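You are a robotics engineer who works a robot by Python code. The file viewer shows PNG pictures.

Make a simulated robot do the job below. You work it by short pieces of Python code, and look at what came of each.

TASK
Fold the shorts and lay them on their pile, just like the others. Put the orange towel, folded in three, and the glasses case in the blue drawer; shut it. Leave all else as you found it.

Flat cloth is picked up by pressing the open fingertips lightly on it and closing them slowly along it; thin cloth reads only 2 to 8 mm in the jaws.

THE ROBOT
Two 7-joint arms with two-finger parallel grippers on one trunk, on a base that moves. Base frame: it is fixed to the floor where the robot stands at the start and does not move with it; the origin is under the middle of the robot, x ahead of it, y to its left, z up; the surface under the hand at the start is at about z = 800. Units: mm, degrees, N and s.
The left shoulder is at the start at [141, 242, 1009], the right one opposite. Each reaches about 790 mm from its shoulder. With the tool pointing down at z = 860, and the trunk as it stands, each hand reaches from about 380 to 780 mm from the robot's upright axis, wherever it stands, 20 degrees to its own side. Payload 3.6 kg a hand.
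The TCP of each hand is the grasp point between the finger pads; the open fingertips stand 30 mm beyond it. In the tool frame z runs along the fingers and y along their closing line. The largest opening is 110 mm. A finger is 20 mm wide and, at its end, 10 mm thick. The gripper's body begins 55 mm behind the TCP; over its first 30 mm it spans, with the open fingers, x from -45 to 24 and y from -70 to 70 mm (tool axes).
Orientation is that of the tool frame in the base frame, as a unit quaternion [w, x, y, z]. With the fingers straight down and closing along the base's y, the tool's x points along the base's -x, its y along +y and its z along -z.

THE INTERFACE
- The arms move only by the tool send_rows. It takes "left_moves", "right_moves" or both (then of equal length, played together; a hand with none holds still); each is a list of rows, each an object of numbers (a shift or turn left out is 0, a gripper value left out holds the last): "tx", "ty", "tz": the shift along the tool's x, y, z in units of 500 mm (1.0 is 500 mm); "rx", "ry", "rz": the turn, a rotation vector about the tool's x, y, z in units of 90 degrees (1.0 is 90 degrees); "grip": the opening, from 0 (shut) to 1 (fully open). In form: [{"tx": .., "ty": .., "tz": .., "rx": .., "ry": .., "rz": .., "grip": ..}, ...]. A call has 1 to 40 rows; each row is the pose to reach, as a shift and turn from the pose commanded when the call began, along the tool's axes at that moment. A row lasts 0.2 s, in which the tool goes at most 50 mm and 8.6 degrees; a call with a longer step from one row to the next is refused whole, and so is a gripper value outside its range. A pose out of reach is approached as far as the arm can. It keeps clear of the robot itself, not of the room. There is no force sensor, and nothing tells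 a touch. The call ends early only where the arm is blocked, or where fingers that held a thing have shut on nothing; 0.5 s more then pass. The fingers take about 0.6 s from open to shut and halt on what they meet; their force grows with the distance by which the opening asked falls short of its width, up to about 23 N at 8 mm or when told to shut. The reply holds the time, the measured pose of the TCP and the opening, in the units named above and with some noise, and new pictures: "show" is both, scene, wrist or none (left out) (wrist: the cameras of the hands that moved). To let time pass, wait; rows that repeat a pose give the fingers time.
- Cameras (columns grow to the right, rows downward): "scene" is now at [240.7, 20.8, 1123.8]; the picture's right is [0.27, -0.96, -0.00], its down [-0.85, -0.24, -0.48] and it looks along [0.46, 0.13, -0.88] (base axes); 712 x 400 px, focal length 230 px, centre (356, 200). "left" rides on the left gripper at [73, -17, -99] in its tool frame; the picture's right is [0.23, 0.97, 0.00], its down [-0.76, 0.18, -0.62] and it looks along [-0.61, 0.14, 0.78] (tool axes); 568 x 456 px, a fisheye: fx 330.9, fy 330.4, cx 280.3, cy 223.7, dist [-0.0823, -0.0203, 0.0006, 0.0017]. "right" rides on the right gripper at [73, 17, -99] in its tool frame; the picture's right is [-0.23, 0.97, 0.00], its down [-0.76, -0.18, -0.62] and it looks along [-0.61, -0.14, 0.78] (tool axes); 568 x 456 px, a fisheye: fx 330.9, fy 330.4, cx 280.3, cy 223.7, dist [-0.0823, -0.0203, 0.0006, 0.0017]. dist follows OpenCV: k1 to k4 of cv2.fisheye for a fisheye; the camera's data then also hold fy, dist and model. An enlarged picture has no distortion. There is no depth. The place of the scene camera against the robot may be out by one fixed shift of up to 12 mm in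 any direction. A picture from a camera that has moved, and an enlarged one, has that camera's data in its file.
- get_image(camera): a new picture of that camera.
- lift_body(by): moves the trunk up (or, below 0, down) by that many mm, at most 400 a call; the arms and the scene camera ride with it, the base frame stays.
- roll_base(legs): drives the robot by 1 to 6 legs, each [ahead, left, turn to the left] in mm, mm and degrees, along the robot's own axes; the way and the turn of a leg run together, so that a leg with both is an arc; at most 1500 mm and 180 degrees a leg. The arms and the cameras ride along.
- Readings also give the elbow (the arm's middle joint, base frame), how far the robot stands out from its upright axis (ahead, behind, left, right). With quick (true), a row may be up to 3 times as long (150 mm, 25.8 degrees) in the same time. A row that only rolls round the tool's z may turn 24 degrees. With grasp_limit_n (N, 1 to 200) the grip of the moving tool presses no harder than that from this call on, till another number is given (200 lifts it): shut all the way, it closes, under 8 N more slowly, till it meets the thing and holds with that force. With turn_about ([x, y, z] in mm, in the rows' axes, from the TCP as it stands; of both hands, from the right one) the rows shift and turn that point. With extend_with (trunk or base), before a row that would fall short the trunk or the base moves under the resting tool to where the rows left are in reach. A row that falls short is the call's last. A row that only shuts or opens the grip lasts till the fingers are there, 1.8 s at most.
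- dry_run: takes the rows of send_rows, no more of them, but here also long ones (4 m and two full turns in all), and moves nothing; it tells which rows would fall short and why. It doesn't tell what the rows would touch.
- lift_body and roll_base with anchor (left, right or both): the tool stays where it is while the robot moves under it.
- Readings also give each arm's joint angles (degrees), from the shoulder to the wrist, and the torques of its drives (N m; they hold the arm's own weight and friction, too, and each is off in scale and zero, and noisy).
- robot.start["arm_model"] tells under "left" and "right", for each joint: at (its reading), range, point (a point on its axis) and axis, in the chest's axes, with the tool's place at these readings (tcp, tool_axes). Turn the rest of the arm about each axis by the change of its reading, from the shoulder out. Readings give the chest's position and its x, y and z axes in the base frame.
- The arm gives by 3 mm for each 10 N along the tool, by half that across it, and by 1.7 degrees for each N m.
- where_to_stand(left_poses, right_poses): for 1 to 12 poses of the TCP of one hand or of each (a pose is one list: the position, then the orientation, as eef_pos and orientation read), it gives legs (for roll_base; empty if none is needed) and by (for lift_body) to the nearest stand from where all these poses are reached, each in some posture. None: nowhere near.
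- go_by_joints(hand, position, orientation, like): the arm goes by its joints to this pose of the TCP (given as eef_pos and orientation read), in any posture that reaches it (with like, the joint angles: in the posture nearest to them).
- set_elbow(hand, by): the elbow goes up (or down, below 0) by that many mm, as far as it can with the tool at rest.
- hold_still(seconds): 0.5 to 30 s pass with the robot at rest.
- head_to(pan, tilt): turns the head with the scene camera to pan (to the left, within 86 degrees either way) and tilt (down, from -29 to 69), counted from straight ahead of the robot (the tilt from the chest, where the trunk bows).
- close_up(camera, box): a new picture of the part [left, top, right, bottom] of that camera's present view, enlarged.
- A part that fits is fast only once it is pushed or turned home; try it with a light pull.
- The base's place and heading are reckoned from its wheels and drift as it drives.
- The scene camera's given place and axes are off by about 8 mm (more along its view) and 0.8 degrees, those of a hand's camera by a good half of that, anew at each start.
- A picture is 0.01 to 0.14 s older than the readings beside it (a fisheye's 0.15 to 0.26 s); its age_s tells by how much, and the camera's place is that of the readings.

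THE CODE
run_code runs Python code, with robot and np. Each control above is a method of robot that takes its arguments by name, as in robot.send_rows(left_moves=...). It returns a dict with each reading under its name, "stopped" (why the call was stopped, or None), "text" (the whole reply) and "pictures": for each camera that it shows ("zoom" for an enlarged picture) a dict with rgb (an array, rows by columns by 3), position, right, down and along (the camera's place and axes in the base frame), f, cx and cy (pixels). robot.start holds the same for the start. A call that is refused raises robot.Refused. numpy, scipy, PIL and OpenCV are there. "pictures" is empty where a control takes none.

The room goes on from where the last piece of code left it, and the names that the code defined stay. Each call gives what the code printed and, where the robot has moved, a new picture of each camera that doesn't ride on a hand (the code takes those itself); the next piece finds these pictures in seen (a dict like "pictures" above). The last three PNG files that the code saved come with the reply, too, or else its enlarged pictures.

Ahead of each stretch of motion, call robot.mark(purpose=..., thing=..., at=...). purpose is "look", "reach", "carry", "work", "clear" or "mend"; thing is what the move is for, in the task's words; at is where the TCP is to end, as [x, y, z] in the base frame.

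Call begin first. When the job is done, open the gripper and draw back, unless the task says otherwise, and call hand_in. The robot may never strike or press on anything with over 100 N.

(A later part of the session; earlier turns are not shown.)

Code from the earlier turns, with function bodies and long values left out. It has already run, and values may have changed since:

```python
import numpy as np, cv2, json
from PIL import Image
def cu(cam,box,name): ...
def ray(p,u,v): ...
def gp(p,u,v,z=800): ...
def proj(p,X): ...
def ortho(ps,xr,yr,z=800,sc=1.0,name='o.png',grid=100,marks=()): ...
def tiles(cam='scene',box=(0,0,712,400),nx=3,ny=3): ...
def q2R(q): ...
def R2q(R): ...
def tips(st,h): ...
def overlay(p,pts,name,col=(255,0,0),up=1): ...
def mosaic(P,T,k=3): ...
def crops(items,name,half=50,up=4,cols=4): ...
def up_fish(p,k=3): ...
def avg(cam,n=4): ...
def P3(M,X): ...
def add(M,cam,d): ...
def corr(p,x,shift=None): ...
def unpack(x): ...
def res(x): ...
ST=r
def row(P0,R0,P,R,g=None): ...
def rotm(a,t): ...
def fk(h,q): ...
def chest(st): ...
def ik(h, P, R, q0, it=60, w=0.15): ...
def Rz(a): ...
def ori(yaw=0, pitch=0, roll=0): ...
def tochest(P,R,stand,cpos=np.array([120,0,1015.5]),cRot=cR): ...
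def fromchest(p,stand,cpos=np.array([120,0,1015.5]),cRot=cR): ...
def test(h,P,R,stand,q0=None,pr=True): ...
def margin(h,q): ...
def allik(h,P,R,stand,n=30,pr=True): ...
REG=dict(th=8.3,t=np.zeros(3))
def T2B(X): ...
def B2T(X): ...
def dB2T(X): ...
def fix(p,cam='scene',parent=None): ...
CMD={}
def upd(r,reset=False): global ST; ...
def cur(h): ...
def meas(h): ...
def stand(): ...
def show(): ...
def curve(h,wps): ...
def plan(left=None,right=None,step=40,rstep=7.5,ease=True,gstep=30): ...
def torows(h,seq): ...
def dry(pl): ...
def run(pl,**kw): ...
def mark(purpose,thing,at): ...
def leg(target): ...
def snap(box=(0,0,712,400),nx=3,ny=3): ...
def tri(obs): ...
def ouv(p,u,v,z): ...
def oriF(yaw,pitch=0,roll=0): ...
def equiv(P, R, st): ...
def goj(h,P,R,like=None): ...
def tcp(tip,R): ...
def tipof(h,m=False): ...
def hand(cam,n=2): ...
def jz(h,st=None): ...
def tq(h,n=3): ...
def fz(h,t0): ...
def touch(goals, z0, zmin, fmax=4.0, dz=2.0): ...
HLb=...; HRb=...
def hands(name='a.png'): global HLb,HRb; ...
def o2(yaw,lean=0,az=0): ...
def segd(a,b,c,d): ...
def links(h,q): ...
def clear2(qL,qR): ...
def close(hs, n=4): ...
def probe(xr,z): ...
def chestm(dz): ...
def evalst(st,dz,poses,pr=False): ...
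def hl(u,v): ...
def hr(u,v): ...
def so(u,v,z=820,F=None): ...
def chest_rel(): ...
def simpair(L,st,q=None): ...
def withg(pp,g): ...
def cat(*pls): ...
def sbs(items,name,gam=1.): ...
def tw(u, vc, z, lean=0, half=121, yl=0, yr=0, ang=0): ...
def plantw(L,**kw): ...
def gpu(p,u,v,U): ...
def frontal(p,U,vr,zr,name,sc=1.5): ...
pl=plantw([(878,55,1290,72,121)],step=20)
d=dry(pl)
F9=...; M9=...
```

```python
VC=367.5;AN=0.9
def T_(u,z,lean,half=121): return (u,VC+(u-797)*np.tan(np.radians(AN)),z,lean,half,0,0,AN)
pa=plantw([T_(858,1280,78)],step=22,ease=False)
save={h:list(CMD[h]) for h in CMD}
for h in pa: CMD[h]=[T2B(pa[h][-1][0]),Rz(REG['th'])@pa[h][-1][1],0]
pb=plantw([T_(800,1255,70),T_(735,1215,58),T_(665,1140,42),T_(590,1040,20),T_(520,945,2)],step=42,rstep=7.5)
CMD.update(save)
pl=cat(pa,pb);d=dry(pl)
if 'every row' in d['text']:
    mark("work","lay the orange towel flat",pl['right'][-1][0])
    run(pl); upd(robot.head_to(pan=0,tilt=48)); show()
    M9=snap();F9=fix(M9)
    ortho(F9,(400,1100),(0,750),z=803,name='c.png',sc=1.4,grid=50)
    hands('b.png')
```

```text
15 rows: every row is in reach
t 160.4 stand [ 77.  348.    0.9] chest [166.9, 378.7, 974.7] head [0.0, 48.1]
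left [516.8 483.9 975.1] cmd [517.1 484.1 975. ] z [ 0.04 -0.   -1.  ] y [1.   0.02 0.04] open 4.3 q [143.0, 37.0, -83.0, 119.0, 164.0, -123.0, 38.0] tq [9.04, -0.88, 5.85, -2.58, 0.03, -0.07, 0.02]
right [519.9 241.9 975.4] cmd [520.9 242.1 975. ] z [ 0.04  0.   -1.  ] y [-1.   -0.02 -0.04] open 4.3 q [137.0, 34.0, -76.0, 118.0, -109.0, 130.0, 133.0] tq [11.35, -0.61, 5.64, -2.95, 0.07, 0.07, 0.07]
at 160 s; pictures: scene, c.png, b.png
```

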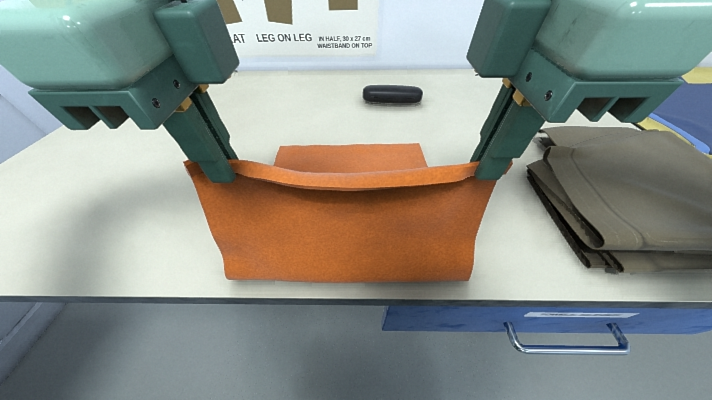

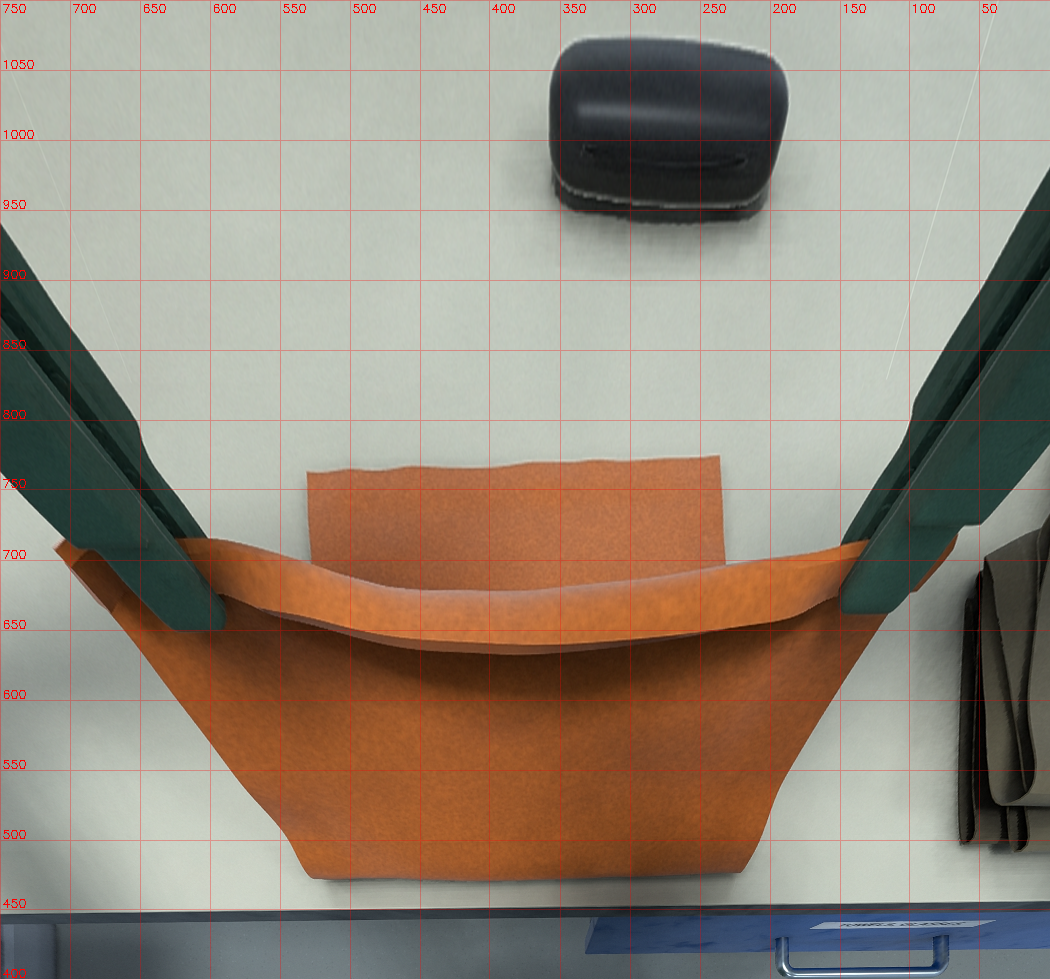

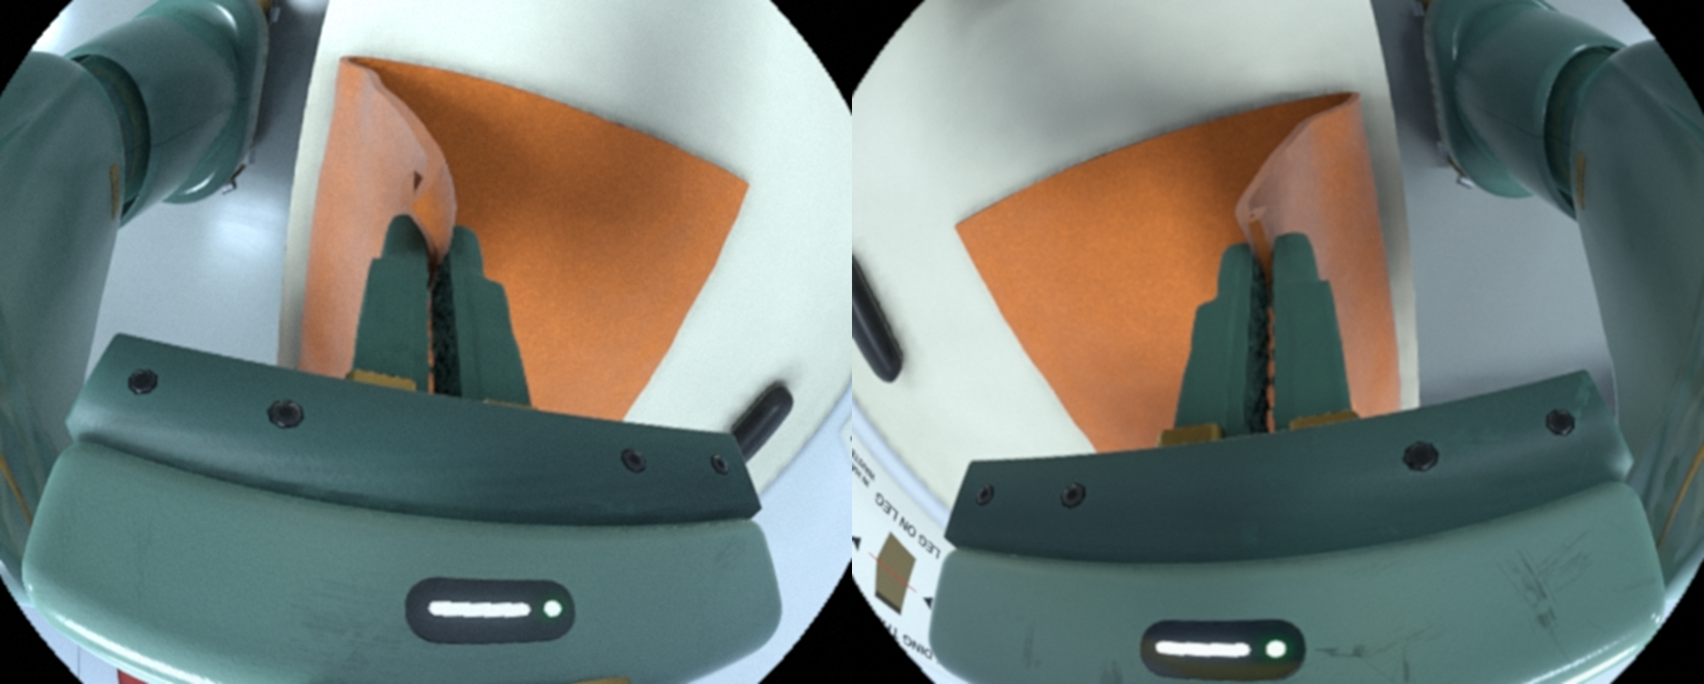

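```python
def T_(u,z,lean,vc=372,half=121): return (u,vc,z,lean,half,0,0,2.0)
pl=plantw([T_(492,915,-10,366),T_(500,885,-18,369),T_(530,852,-26,371),T_(552,826,-30)],step=20,rstep=5)
d=dry(pl)
if 'every row' in d['text']:
    mark("work","fold the orange towel's first third",pl['right'][-1][0])
    run(pl); show()
    M9=snap();F9=fix(M9)
    ortho(F9,(380,900),(100,650),z=806,name='c.png',sc=1.8,grid=50)
    hands('b.png')
    kw=dict(z=803,sc=2,grid=25)
    sbs([(HLb,(400,830),(440,600),kw),(HRb,(400,830),(160,320),kw)],'a.png')
```

```text
10 rows: left hand would fall short: row 2, 3, 4, 5, 6, 7, 8, 9, 10 (row 2: joint 5 at its end (1 is at the shoulder); short by 7.0 mm and 3.0 degrees; another posture of the arm reaches the last pose; with extend_with the robot looks for a place from which the rows are in reach)
at 160 s; pictures: scene
```

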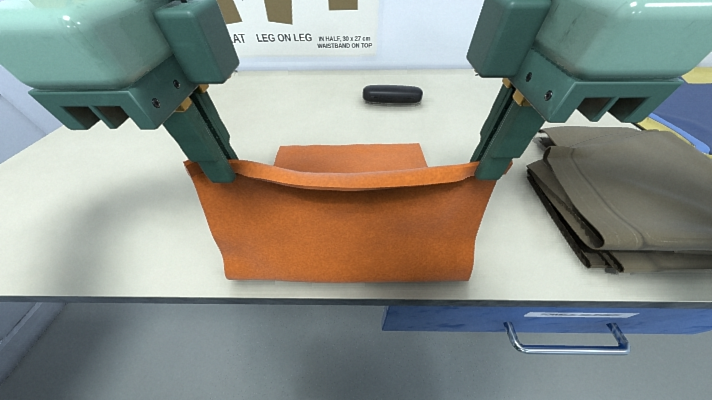

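```python
def simtw(L,st,ch,q=None,pr=True):
    qL,qR=q or (ST['left_joint angles'],ST['right_joint angles'])
    for a in L:
        (PL,RL_),(PR,RR_)=tw(*a)
        qL,e1,r1,p1=ik('left',*tochest(PL,RL_,st,*ch),qL,it=80);qR,e2,r2,p2=ik('right',*tochest(PR,RR_,st,*ch),qR,it=80)
        if pr: print(np.round(a[:4]),qL.round(0),round(e1),round(r1),qR.round(0),round(e2),'elbL',fromchest(p1[3],st,*ch).round(0))
    return qL,qR
L=[T_(520,945,2),T_(492,915,-10,366),T_(500,885,-18,369),T_(530,852,-26,371),T_(552,826,-30),T_(640,850,-20),T_(750,800,0)]
for dz in(-40,40,85):
    print(dz);simtw(L,stand(),chestm(dz))
print(ST['left_elbow'],ST['right_elbow'])
```

```text
-40
[520 372 945   2] [ 147.   39.  -89.  119.  163. -119.   33.] 0 0 [ 142.   32.  -83.  115. -102.  122.  133.] 0 elbL [ 440.  770. 1115.]
[492 366 915 -10] [ 145.   38.  -94.  119.  164. -115.   30.] 13 4 [137.  34. -86. 116. -95. 121. 134.] 0 elbL [ 449.  766. 1106.]
[500 369 885 -18] [ 140.   38.  -97.  115.  164. -115.   26.] 16 5 [134.  32. -91. 111. -92. 119. 130.] 0 elbL [ 463.  763. 1084.]
[530 371 852 -26] [ 133.   34. -101.  104.  164. -118.   19.] 23 7 [130.  29. -98. 101. -91. 120. 120.] 0 elbL [ 483.  749. 1059.]
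[552 372 826 -30] [ 128.   32. -102.   96.  164. -122.   16.] 24 7 [ 128.   26. -102.   92.  -91.  121.  113.] 0 elbL [ 497.  737. 1037.]
[640 372 850 -20] [ 128.   25.  -98.   79.  164. -129.   13.] 10 3 [ 132.   19. -105.   75.  -97.  124.   99.] 0 elbL [ 511.  704. 1043.]
[750 372 800   0] [ 115.   21.  -84.   68.  131. -120.   -1.] 0 0 [ 125.   15. -103.   64. -109.  105.  102.] 0 elbL [528. 680. 984.]
40
[520 372 945   2] [ 130.   40.  -93.  121.  145. -111.   28.] 0 0 [ 127.   33.  -90.  117. -108.  112.  137.] 0 elbL [ 432.  771. 1149.]
[492 366 915 -10] [ 125.   38.  -95.  119.  151. -110.   26.] 0 0 [ 123.   34.  -93.  116. -101.  111.  135.] 0 elbL [ 443.  766. 1130.]
[500 369 885 -18] [ 119.   37.  -97.  112.  153. -112.   22.] 0 0 [120.  31. -97. 108. -98. 111. 129.] 0 elbL [ 454.  760. 1104.]
[530 371 852 -26] [ 113.   33.  -98.   98.  157. -118.   15.] 0 0 [ 116.   26. -102.   94.  -96.  113.  117.] 0 elbL [ 470.  740. 1074.]
[552 372 826 -30] [ 108.   29.  -98.   88.  159. -122.   12.] 0 0 [ 113.   22. -105.   83.  -96.  115.  109.] 0 elbL [ 480.  722. 1052.]
[640 372 850 -20] [ 110.   22.  -93.   70.  154. -127.    6.] 0 0 [ 117.   15. -107.   65. -100.  117.   97.] 0 elbL [ 493.  686. 1062.]
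[750 372 800   0] [  98.   14.  -76.   54.  114. -115.  -12.] 0 0 [ 109.    9. -103.   49. -110.   98.   97.] 0 elbL [ 500.  646. 1007.]
85
[520 372 945   2] [ 119.   39.  -94.  120.  136. -108.   25.] 0 0 [ 119.   33.  -93.  116. -113.  107.  137.] 0 elbL [ 425.  770. 1164.]
[492 366 915 -10] [ 115.   38.  -96.  116.  142. -108.   23.] 0 0 [ 115.   33.  -96.  113. -106.  107.  134.] 0 elbL [ 434.  763. 1143.]
[500 369 885 -18] [ 109.   36.  -96.  108.  146. -111.   18.] 0 0 [ 111.   30. -100.  105. -102.  107.  127.] 0 elbL [ 443.  754. 1116.]
[530 371 852 -26] [ 102.   31.  -96.   92.  151. -117.   12.] 0 0 [ 108.   24. -104.   88.  -99.  110.  114.] 0 elbL [ 457.  730. 1085.]
[552 372 826 -30] [  98.   26.  -95.   80.  153. -122.    8.] 0 0 [ 104.   19. -106.   75.  -99.  114.  105.] 0 elbL [ 465.  708. 1062.]
[640 372 850 -20] [  99.   19.  -89.   62.  146. -127.    1.] 0 0 [ 108.   12. -107.   56. -103.  115.   93.] 0 elbL [ 479.  668. 1071.]
[750 372 800   0] [  89.    8.  -69.   41.  102. -111.  -23.] 0 0 [ 100.    2. -103.   32. -110.   96.   90.] 0 elbL [ 481.  610. 1027.]
[343.9, 821.1, 1103.0] [494.1, 36.2, 1083.0]
at 160 s; pictures: none, as the robot has not moved
```

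```python
mark("work","fold the orange towel's first third",tw(*T_(552,826,-30))[1][0])
upd(robot.lift_body(by=110,anchor='both'),True); show()
pl=plantw([T_(492,915,-10,366),T_(500,885,-18,369),T_(530,852,-26,371),T_(552,826,-30)],step=20,rstep=5)
d=dry(pl)
if 'every row' in d['text']:
    run(pl); show()
    M9=snap();F9=fix(M9)
    ortho(F9,(380,900),(100,650),z=806,name='c.png',sc=1.8,grid=50)
    hands('b.png')
    kw=dict(z=803,sc=2,grid=25)
    sbs([(HLb,(400,830),(440,600),kw),(HRb,(400,830),(160,320),kw)],'a.png')
```

```text
t 162.7 stand [ 77.  348.    0.9] chest [117.8, 370.6, 1082.5] head [0.0, 48.1]
left [517.1 483.9 974.5] cmd [517.1 483.9 974.5] z [ 0.03 -0.   -1.  ] y [1.   0.02 0.03] open 4.3 q [117.0, 38.0, -87.0, 119.0, 140.0, -116.0, 31.0] tq [10.89, -0.17, 6.87, -1.13, 0.11, -0.11, 0.06]
right [520.6 241.6 974.5] cmd [520.6 241.6 974.5] z [ 0.04  0.   -1.  ] y [-1.   -0.02 -0.04] open 4.3 q [117.0, 35.0, -87.0, 118.0, -116.0, 115.0, 136.0] tq [12.99, -0.22, 6.54, -1.87, 0.05, 0.12, 0.11]
10 rows: every row is in reach
t 166.1 stand [ 77.  348.    0.9] chest [118.0, 370.8, 1082.5] head [0.0, 48.1]
left [562.9 494.3 853.3] cmd [562.8 493.4 852. ] z [-0.49 -0.02 -0.87] y [ 0.87  0.03 -0.49] open 4.3 q [101.0, 28.0, -95.0, 84.0, 155.0, -123.0, 11.0] tq [13.5, 0.06, 7.03, 0.03, 0.39, -0.03, 0.02]
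right [570.8 253.  853.5] cmd [571.2 251.6 852. ] z [-0.5  -0.02 -0.86] y [-0.86 -0.03  0.5 ] open 4.0 q [104.0, 21.0, -100.0, 80.0, -105.0, 120.0, 106.0] tq [16.38, -0.68, 6.36, -0.72, 0.38, 0.51, 0.04]
at 166 s; pictures: scene, c.png, b.png, a.png
```

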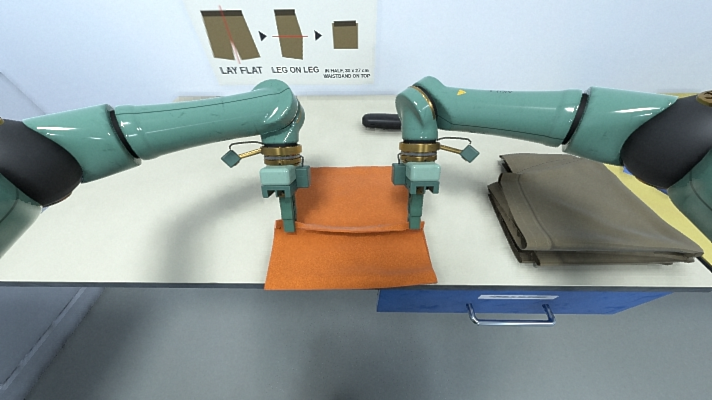

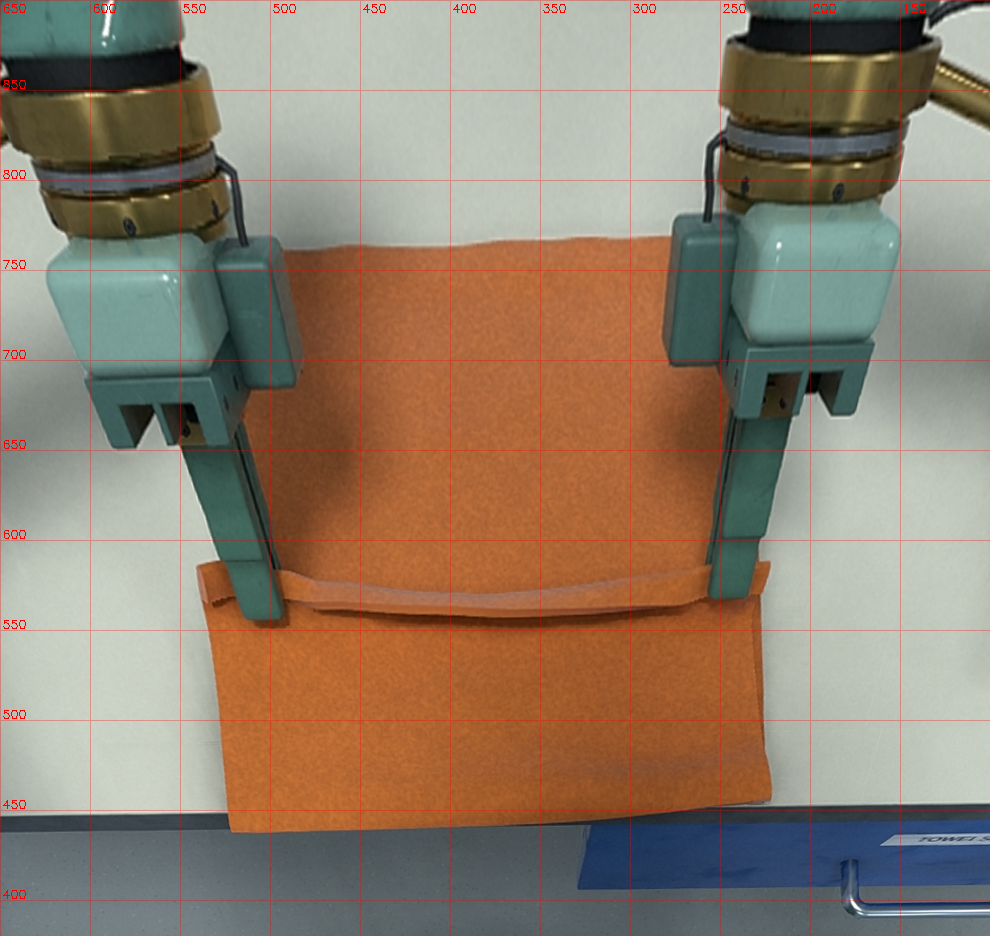

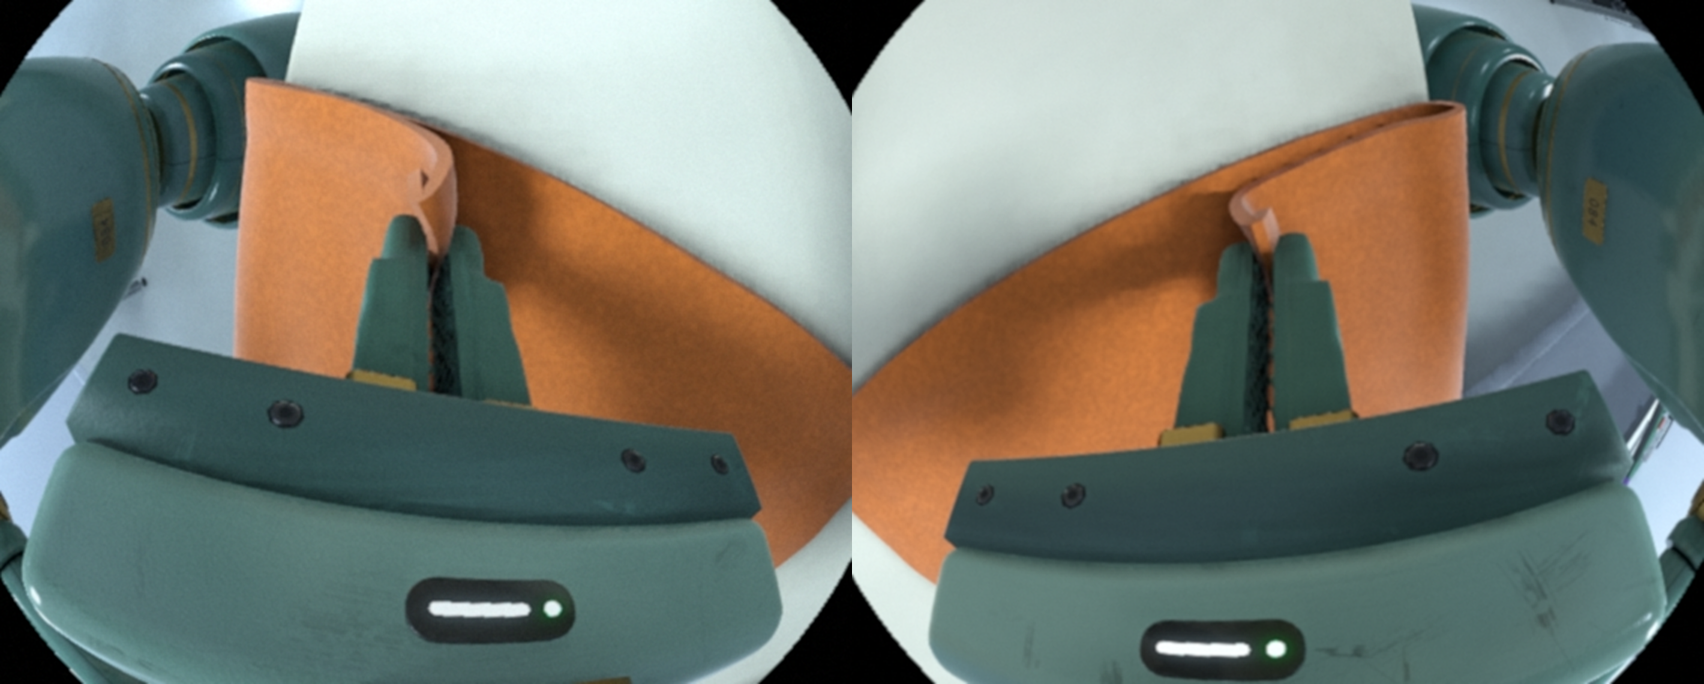

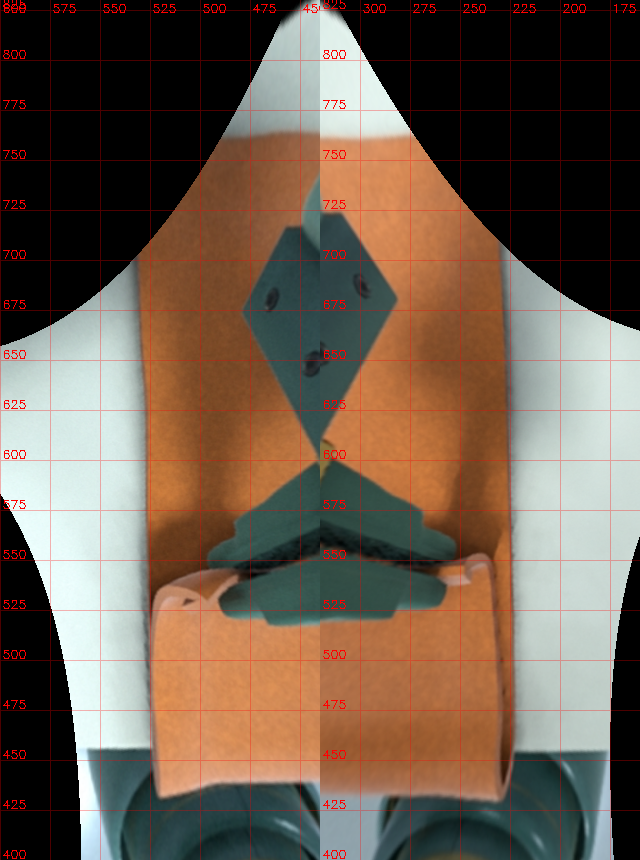

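```python
def seqtw(L):
    out={'left':[],'right':[]}
    for a,g in L:
        l,r_=tw(*a); out['left'].append((l[0],l[1],g)); out['right'].append((r_[0],r_[1],g))
    return out
pl=seqtw([(T_(553,825,-29),16),(T_(555,822,-23),26),(T_(559,818,-16),26),(T_(567,814,-9),26),(T_(581,812,-2),26),(T_(597,811.5,0),26),(T_(613,811.5,0,373),26),(T_(630,814,0,374),28),(T_(660,826,0,376),36),(T_(700,838,0,379,122),44),(T_(733,838,0,382,123),46),(T_(746,832,0,383,123),46)])
d=dry(pl)
if 'every row' in d['text']:
    mark("reach","the orange towel's far edge",pl['right'][-1][0])
    run(pl); show()
    M9=snap();F9=fix(M9)
    ortho(F9,(380,900),(100,650),z=806,name='c.png',sc=1.8,grid=50)
    hands('b.png')
    kw=dict(z=803,sc=2,grid=25)
    sbs([(HLb,(400,830),(440,600),kw),(HRb,(400,830),(160,320),kw)],'a.png')
```

```text
12 rows: every row is in reach
t 169.1 stand [ 76.9 348.    0.9] chest [116.9, 370.6, 1085.0] head [0.0, 48.1]
left [741.6 506.6 863.3] cmd [741.7 505.9 862. ] z [ 0. -0. -1.] y [1.   0.04 0.  ] open 46.4 q [98.0, 15.0, -80.0, 53.0, 116.0, -113.0, -15.0] tq [15.04, 0.04, 5.44, 0.86, -0.1, -0.02, 0.06]
right [749.4 260.  863.3] cmd [750.3 260.1 862. ] z [-0. -0. -1.] y [-1.   -0.03  0.  ] open 44.3 q [105.0, 7.0, -98.0, 44.0, -116.0, 102.0, 94.0] tq [18.04, 0.01, 4.68, -0.88, -0.1, -0.1, 0.14]
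at 169 s; pictures: scene, c.png, b.png, a.png
```

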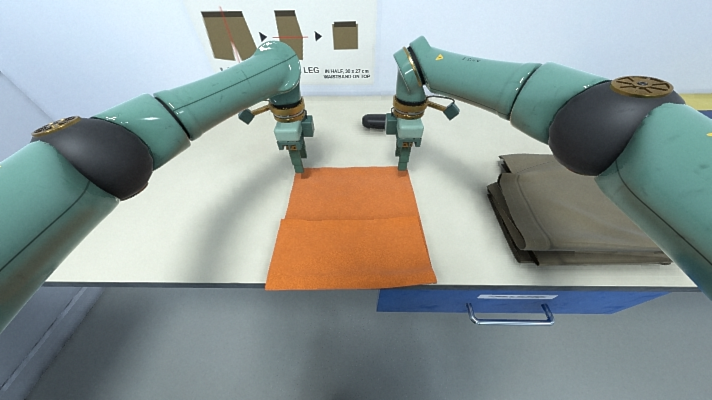

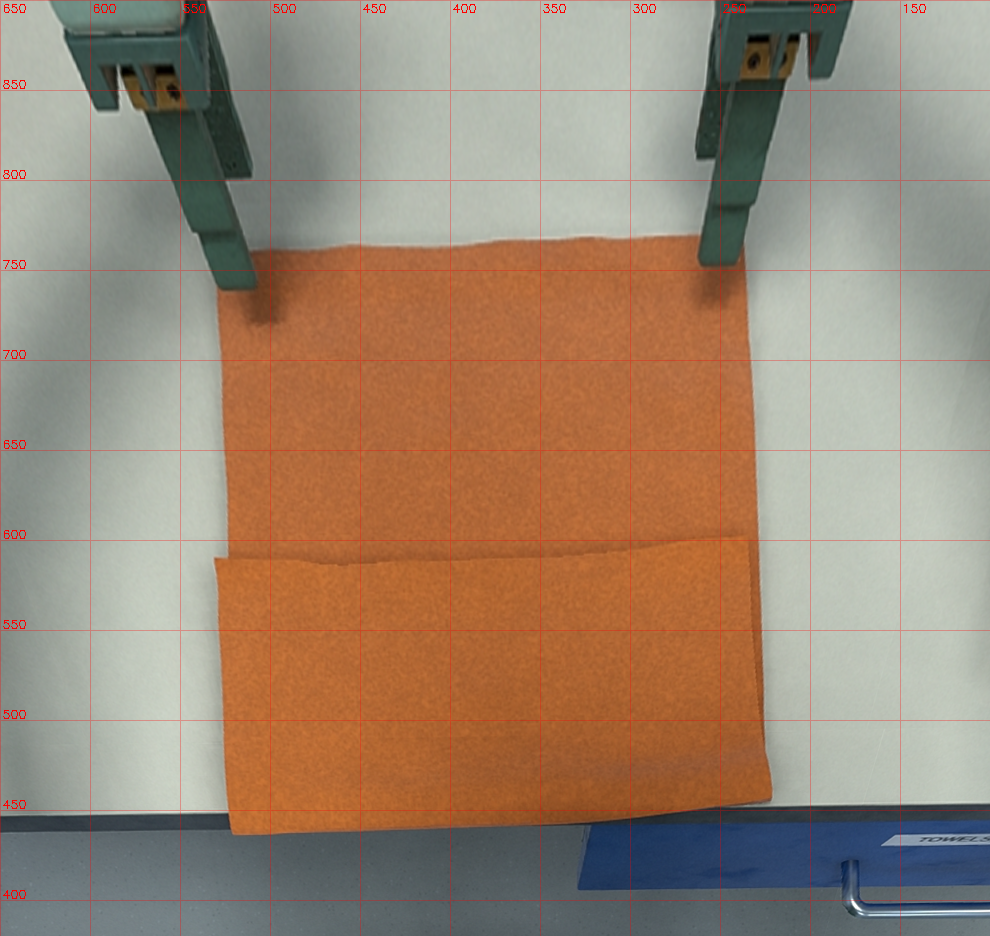

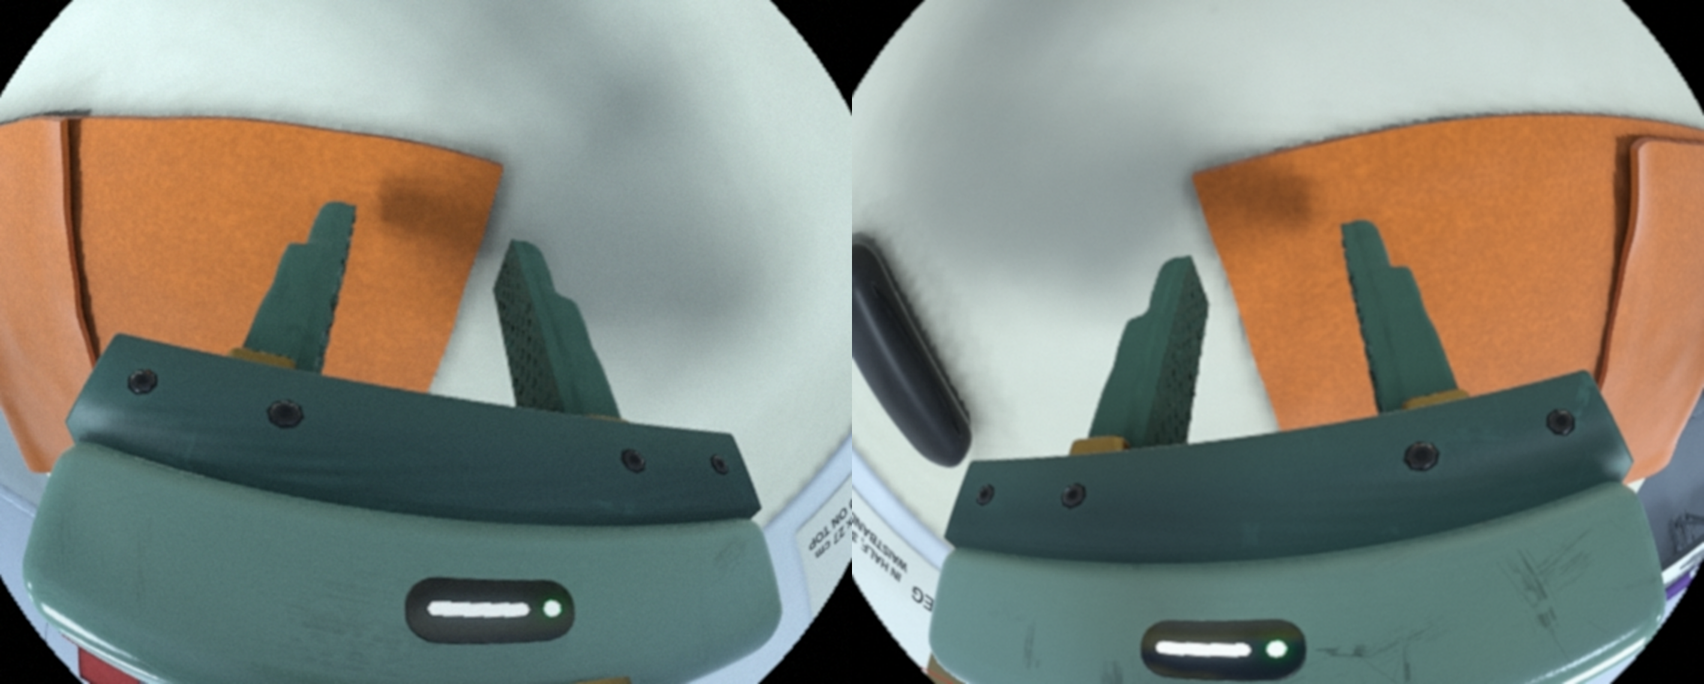

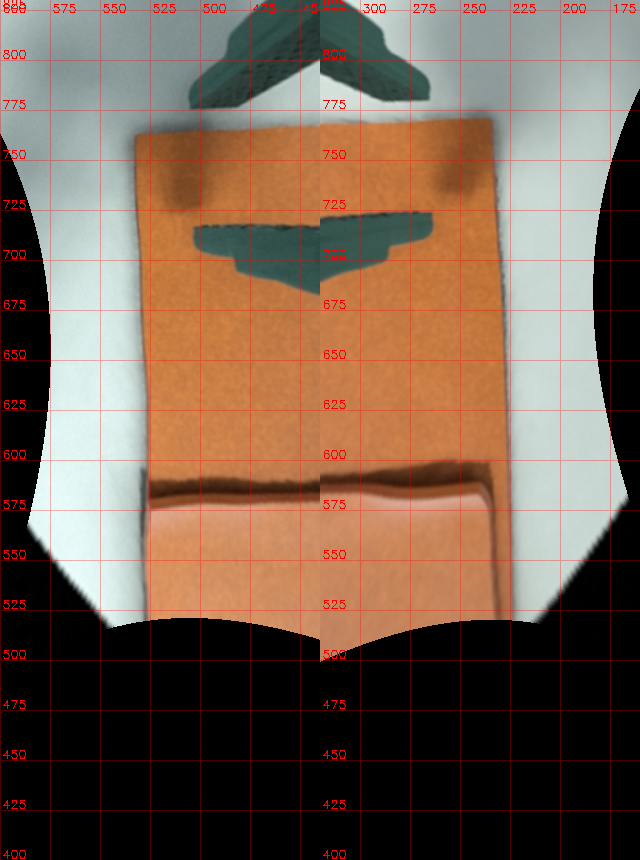

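```python
(PL,RL),(PR,RR)=tw(*T_(748.5,805,0,384,123))
mark("reach","the orange towel's far edge",PR)
run(plan(left=[(PL,RL,46)],right=[(PR,RR,46)],step=15))
zz=touch({'left':(PL[0],PL[1],RL,46),'right':(PR[0],PR[1],RR,46)},{'left':803,'right':802},{'left':794,'right':794},dz=3.5,fmax=3.5)
mark("work","pinch the orange towel's far edge",cur('right')[0])
close(['left','right'],5); show(); hands()
M9=snap();F9=fix(M9)
ortho(F9,(380,900),(100,650),z=806,name='c.png',sc=1.8,grid=50)
```

```text
left z 799.5 lag 1.9 F 1.0
right z 798.5 lag 1.7 F 0.7
left z 796.0 lag 4.6 F 5.6
right z 795.0 lag 4.2 F 5.5
t 174.2 stand [ 77.  348.    0.9] chest [116.2, 370.4, 1084.9] head [0.0, 48.1]
left [744.7 506.6 830.6] cmd [744.2 506.9 826. ] z [ 0.  0. -1.] y [1.   0.03 0.  ] open 7.2 q [94.0, 14.0, -80.0, 49.0, 112.0, -109.0, -20.0] tq [12.23, -0.34, 3.77, 0.62, 0.03, -0.06, 0.04]
right [752.  261.2 829.2] cmd [752.8 261.1 825. ] z [-0. -0. -1.] y [-1.   -0.03  0.  ] open 5.4 q [101.0, 5.0, -98.0, 40.0, -116.0, 99.0, 94.0] tq [16.02, -0.53, 3.45, -0.42, 0.0, 0.01, 0.08]
at 174 s; pictures: scene, a.png, c.png
```

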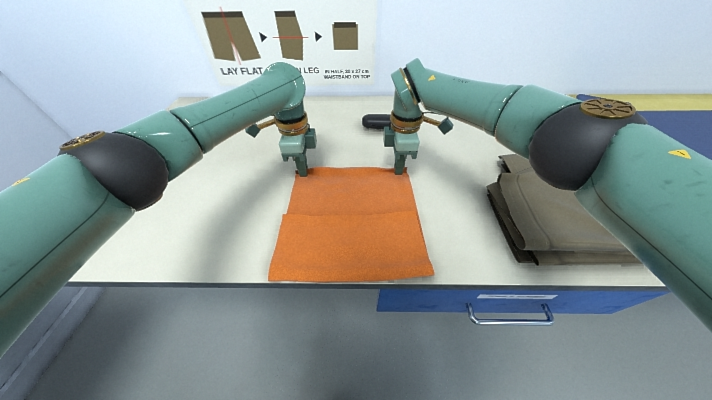

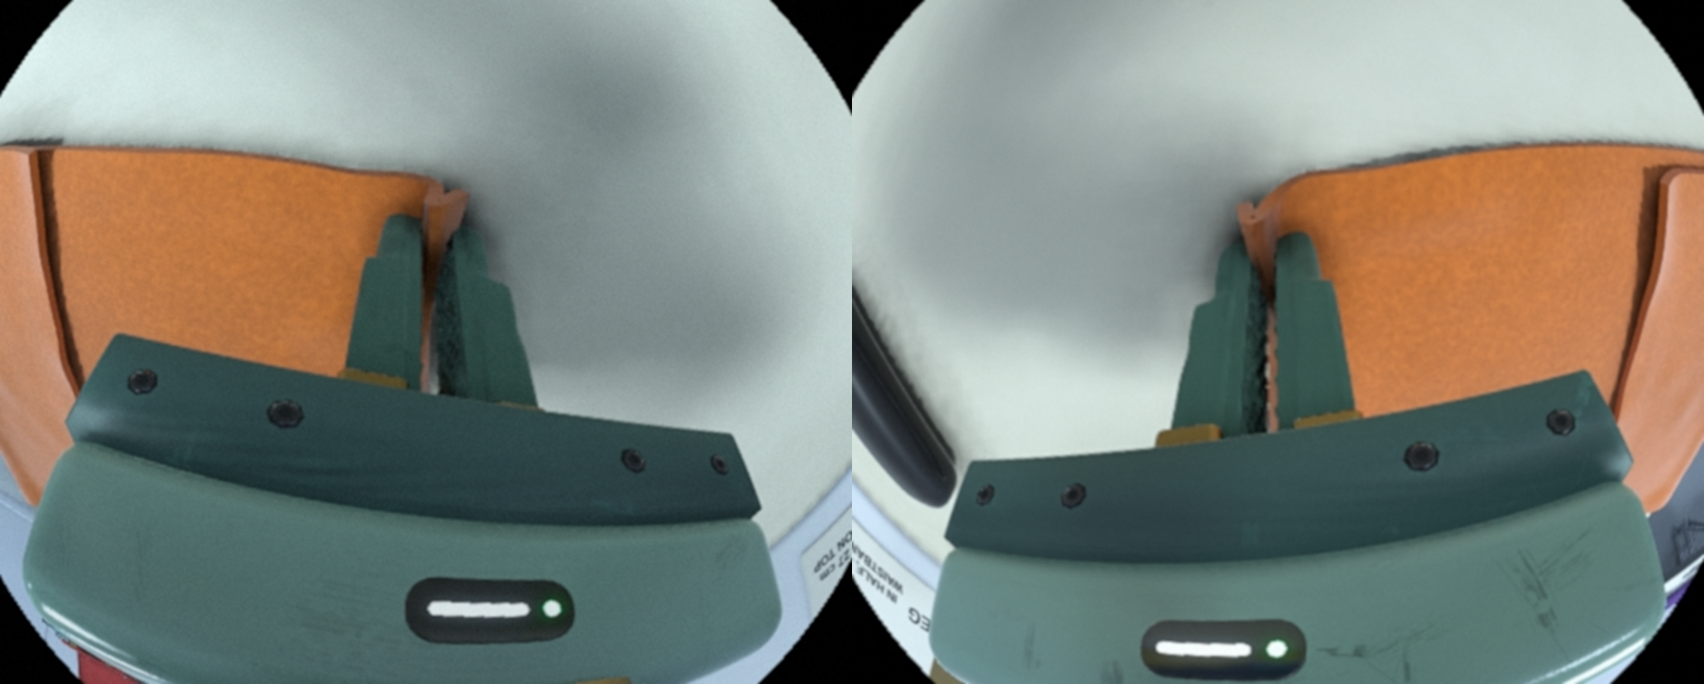

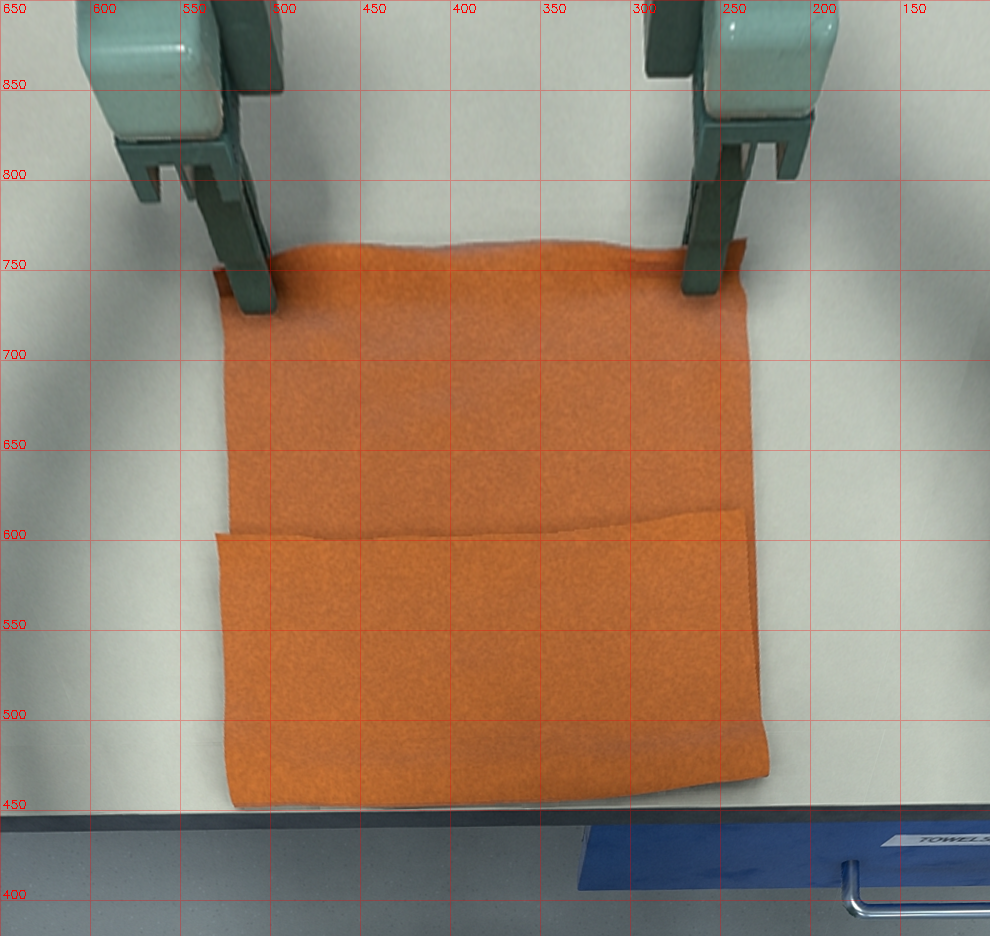

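```python
def V_(u,z,lean): return T_(u,z,lean,384-(748-u)*np.tan(np.radians(2.0)),122.5)
pl=plantw([V_(735,848,2),V_(692,897,7),V_(630,916,13),V_(568,902,20),V_(521,866,26),V_(499,832,30)],step=24,rstep=5)
d=dry(pl)
if 'every row' in d['text']:
    mark("work","fold the orange towel's last third",pl['right'][-1][0])
    run(pl); show()
    M9=snap();F9=fix(M9)
    ortho(F9,(380,900),(100,650),z=808,name='c.png',sc=1.8,grid=50)
    hands('b.png')
    kw=dict(z=806,sc=2.5,grid=25)
    sbs([(HLb,(400,700),(440,600),kw),(HRb,(400,700),(160,320),kw)],'a.png')
```

```text
17 rows: left hand would fall short: row 16, 17 (row 16: joint 4 at its end (1 is at the shoulder); short by 12.0 mm and 1.0 degrees; the last pose is in reach with the trunk moved by 50.0 mm; with extend_with the robot looks for a place from which the rows are in reach)
at 174 s; pictures: scene
```

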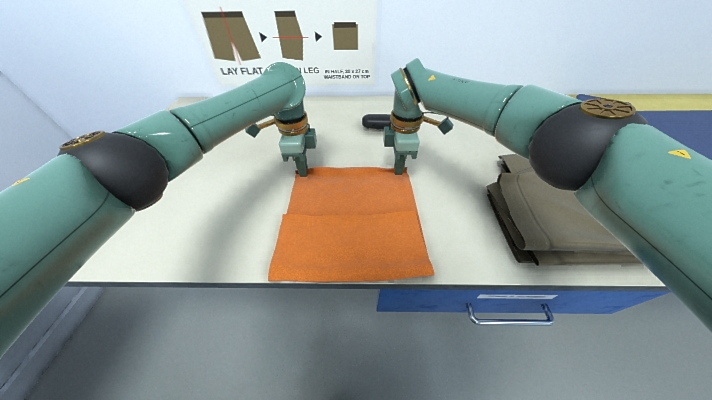

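```python
pl=plantw([V_(735,848,2),V_(692,897,6),V_(630,916,10),V_(568,902,15),V_(521,866,18),V_(499,832,20)],step=24,rstep=5)
d=dry(pl)
if 'every row' in d['text']:
    mark("work","fold the orange towel's last third",pl['right'][-1][0])
    run(pl); show()
    M9=snap();F9=fix(M9)
    ortho(F9,(380,900),(100,650),z=808,name='c.png',sc=1.8,grid=50)
    hands('b.png')
    kw=dict(z=806,sc=2.5,grid=25)
    sbs([(HLb,(400,700),(440,600),kw),(HRb,(400,700),(160,320),kw)],'a.png')
```

```text
16 rows: every row is in reach
t 177.8 stand [ 77.  348.    0.9] chest [116.9, 370.7, 1084.9] head [0.0, 48.1]
left [484.3 497.7 860.8] cmd [484.5 497.4 860.2] z [ 0.35  0.01 -0.94] y [0.94 0.03 0.35] open 4.7 q [99.0, 42.0, -94.0, 141.0, 98.0, -112.0, 46.0] tq [9.04, -0.25, 6.07, 0.47, -0.3, -0.28, 0.0]
right [492.  253.5 862. ] cmd [493.  252.5 860.2] z [ 0.34  0.01 -0.94] y [-0.94 -0.03 -0.34] open 5.0 q [106.0, 33.0, -100.0, 136.0, -149.0, 105.0, 162.0] tq [11.38, -0.86, 5.75, -0.15, -0.23, -0.11, 0.04]
at 178 s; pictures: scene, c.png, b.png, a.png
```

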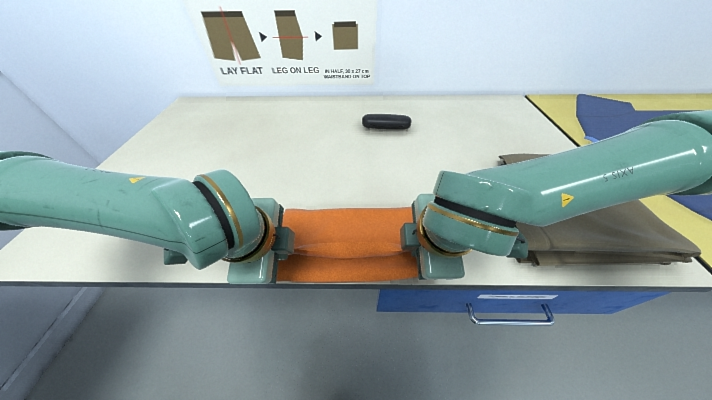

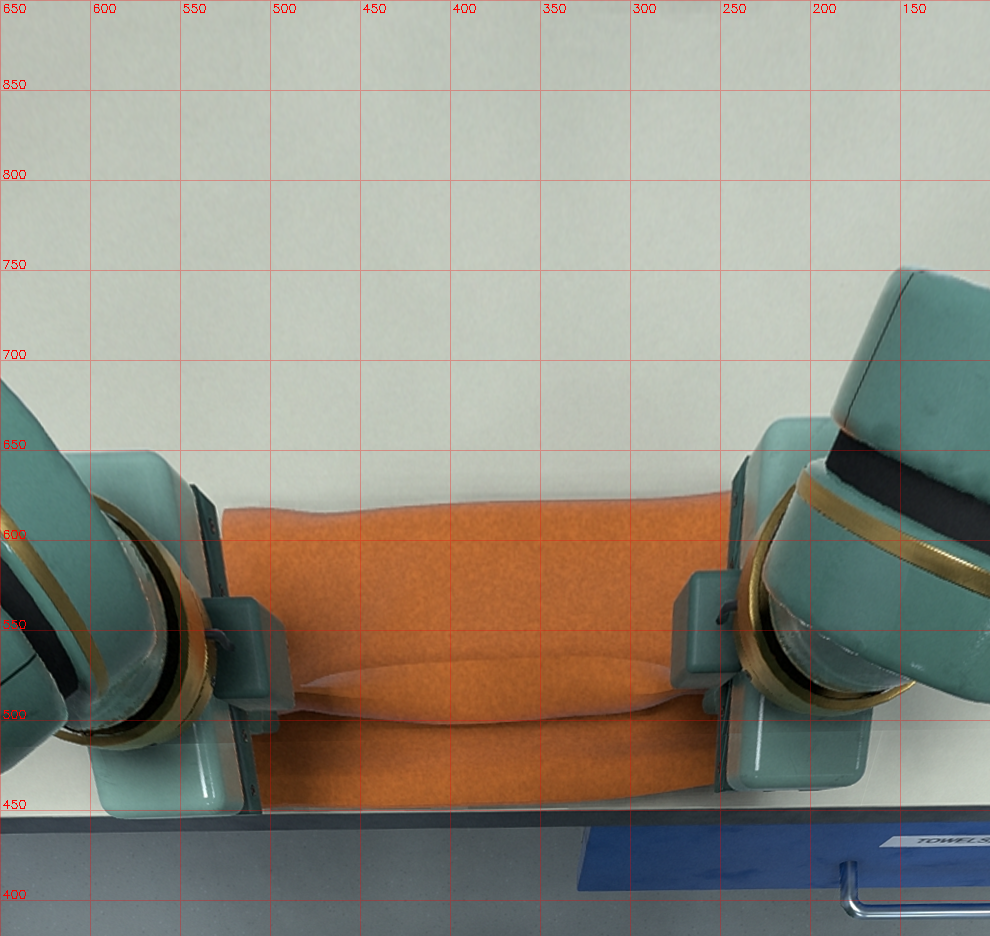

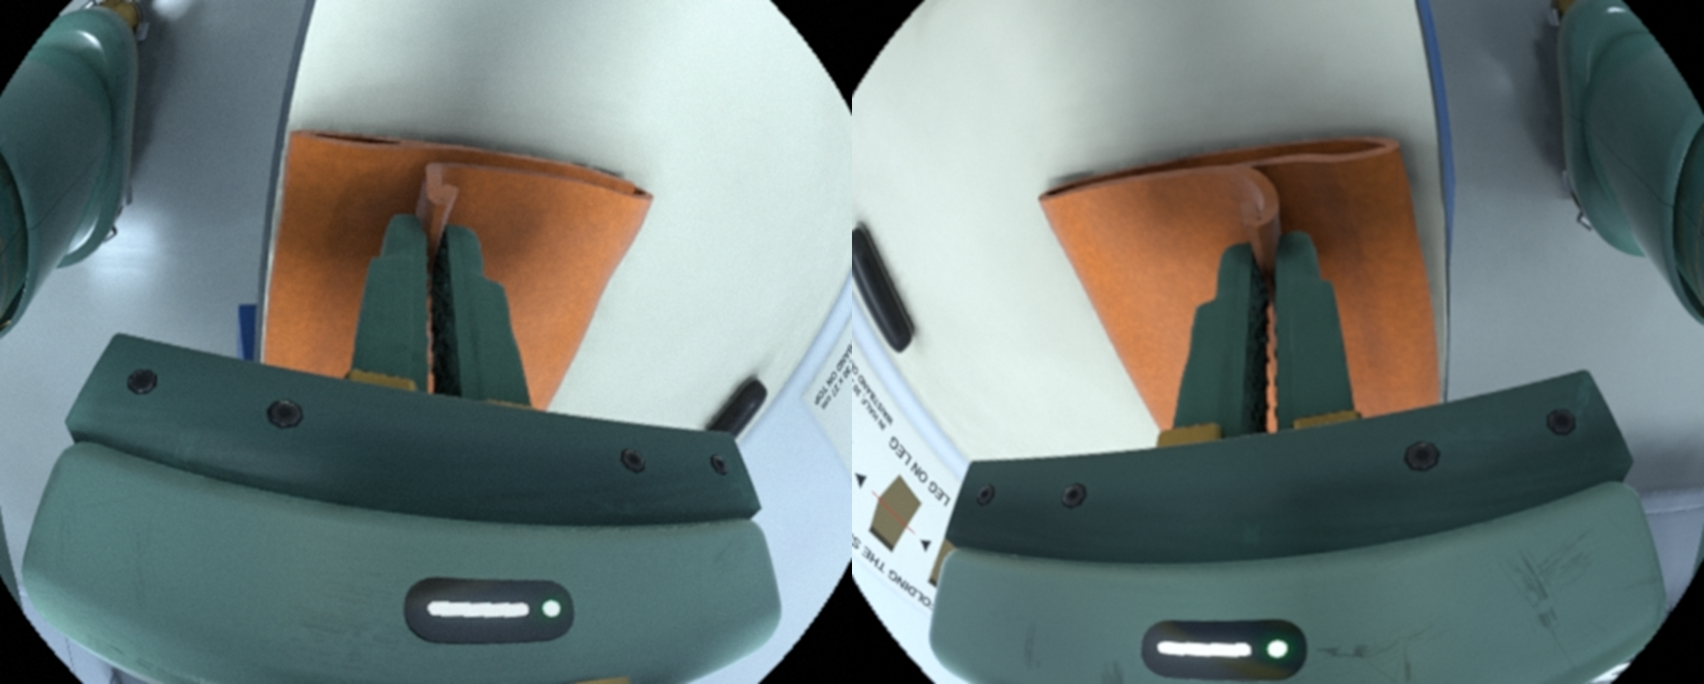

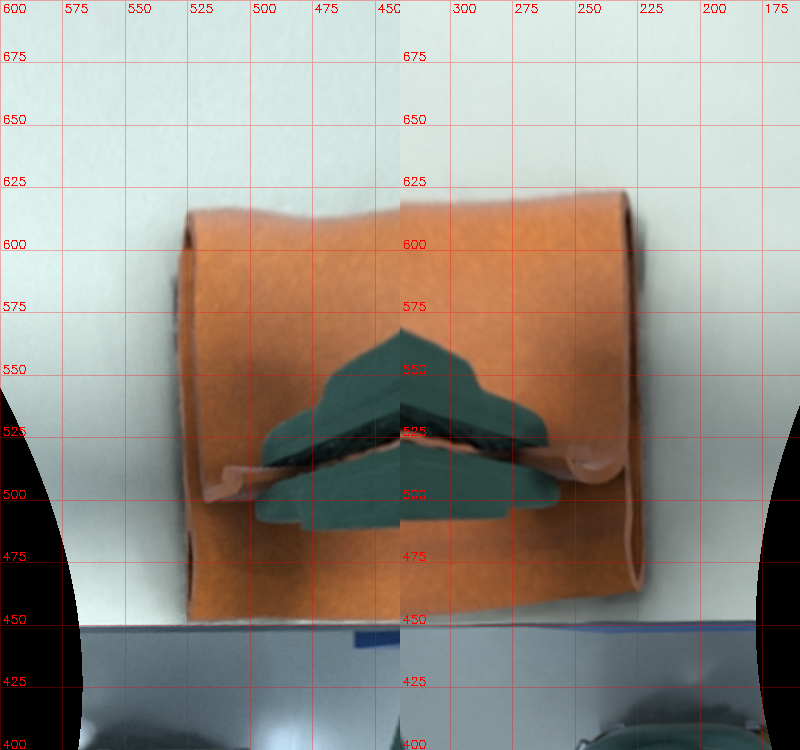

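```python
pl=seqtw([(V_(497,830,20),16),(V_(495,827,16),26),(V_(490,823,10),26),(V_(481,820,4),26),(V_(468,819,-2),26),(V_(455,821,-6),26),(V_(442,826,-9),26),(V_(434,840,-10),28),(V_(438,862,-9),32),(V_(448,880,-6),36)])
d=dry(pl)
if 'every row' in d['text']:
    mark("clear","the orange towel",pl['right'][-1][0])
    run(pl); show()
    M9=snap();F9=fix(M9)
    ortho(F9,(380,900),(100,650),z=812,name='c.png',sc=1.8,grid=50)
    hands('b.png')
    kw=dict(z=810,sc=2.5,grid=25)
    sbs([(HLb,(400,700),(400,600),kw),(HRb,(400,700),(160,360),kw)],'a.png')
```

```text
10 rows: every row is in reach
t 180.3 stand [ 77.  348.    0.9] chest [116.7, 370.6, 1085.4] head [0.0, 48.1]
left [446.3 496.3 910.3] cmd [446.9 496.1 909.8] z [-0.1  -0.   -0.99] y [ 0.99  0.03 -0.1 ] open 35.6 q [109.0, 42.0, -91.0, 132.0, 135.0, -108.0, 36.0] tq [10.02, -0.74, 6.36, -0.77, 0.17, -0.1, 0.03]
right [454.3 252.3 911.1] cmd [455.4 251.2 909.8] z [-0.11 -0.01 -0.99] y [-0.99 -0.03  0.11] open 36.0 q [107.0, 34.0, -89.0, 128.0, -116.0, 111.0, 147.0] tq [12.57, -0.7, 6.43, -1.02, 0.2, 0.16, 0.08]
at 180 s; pictures: scene, c.png, b.png, a.png
```

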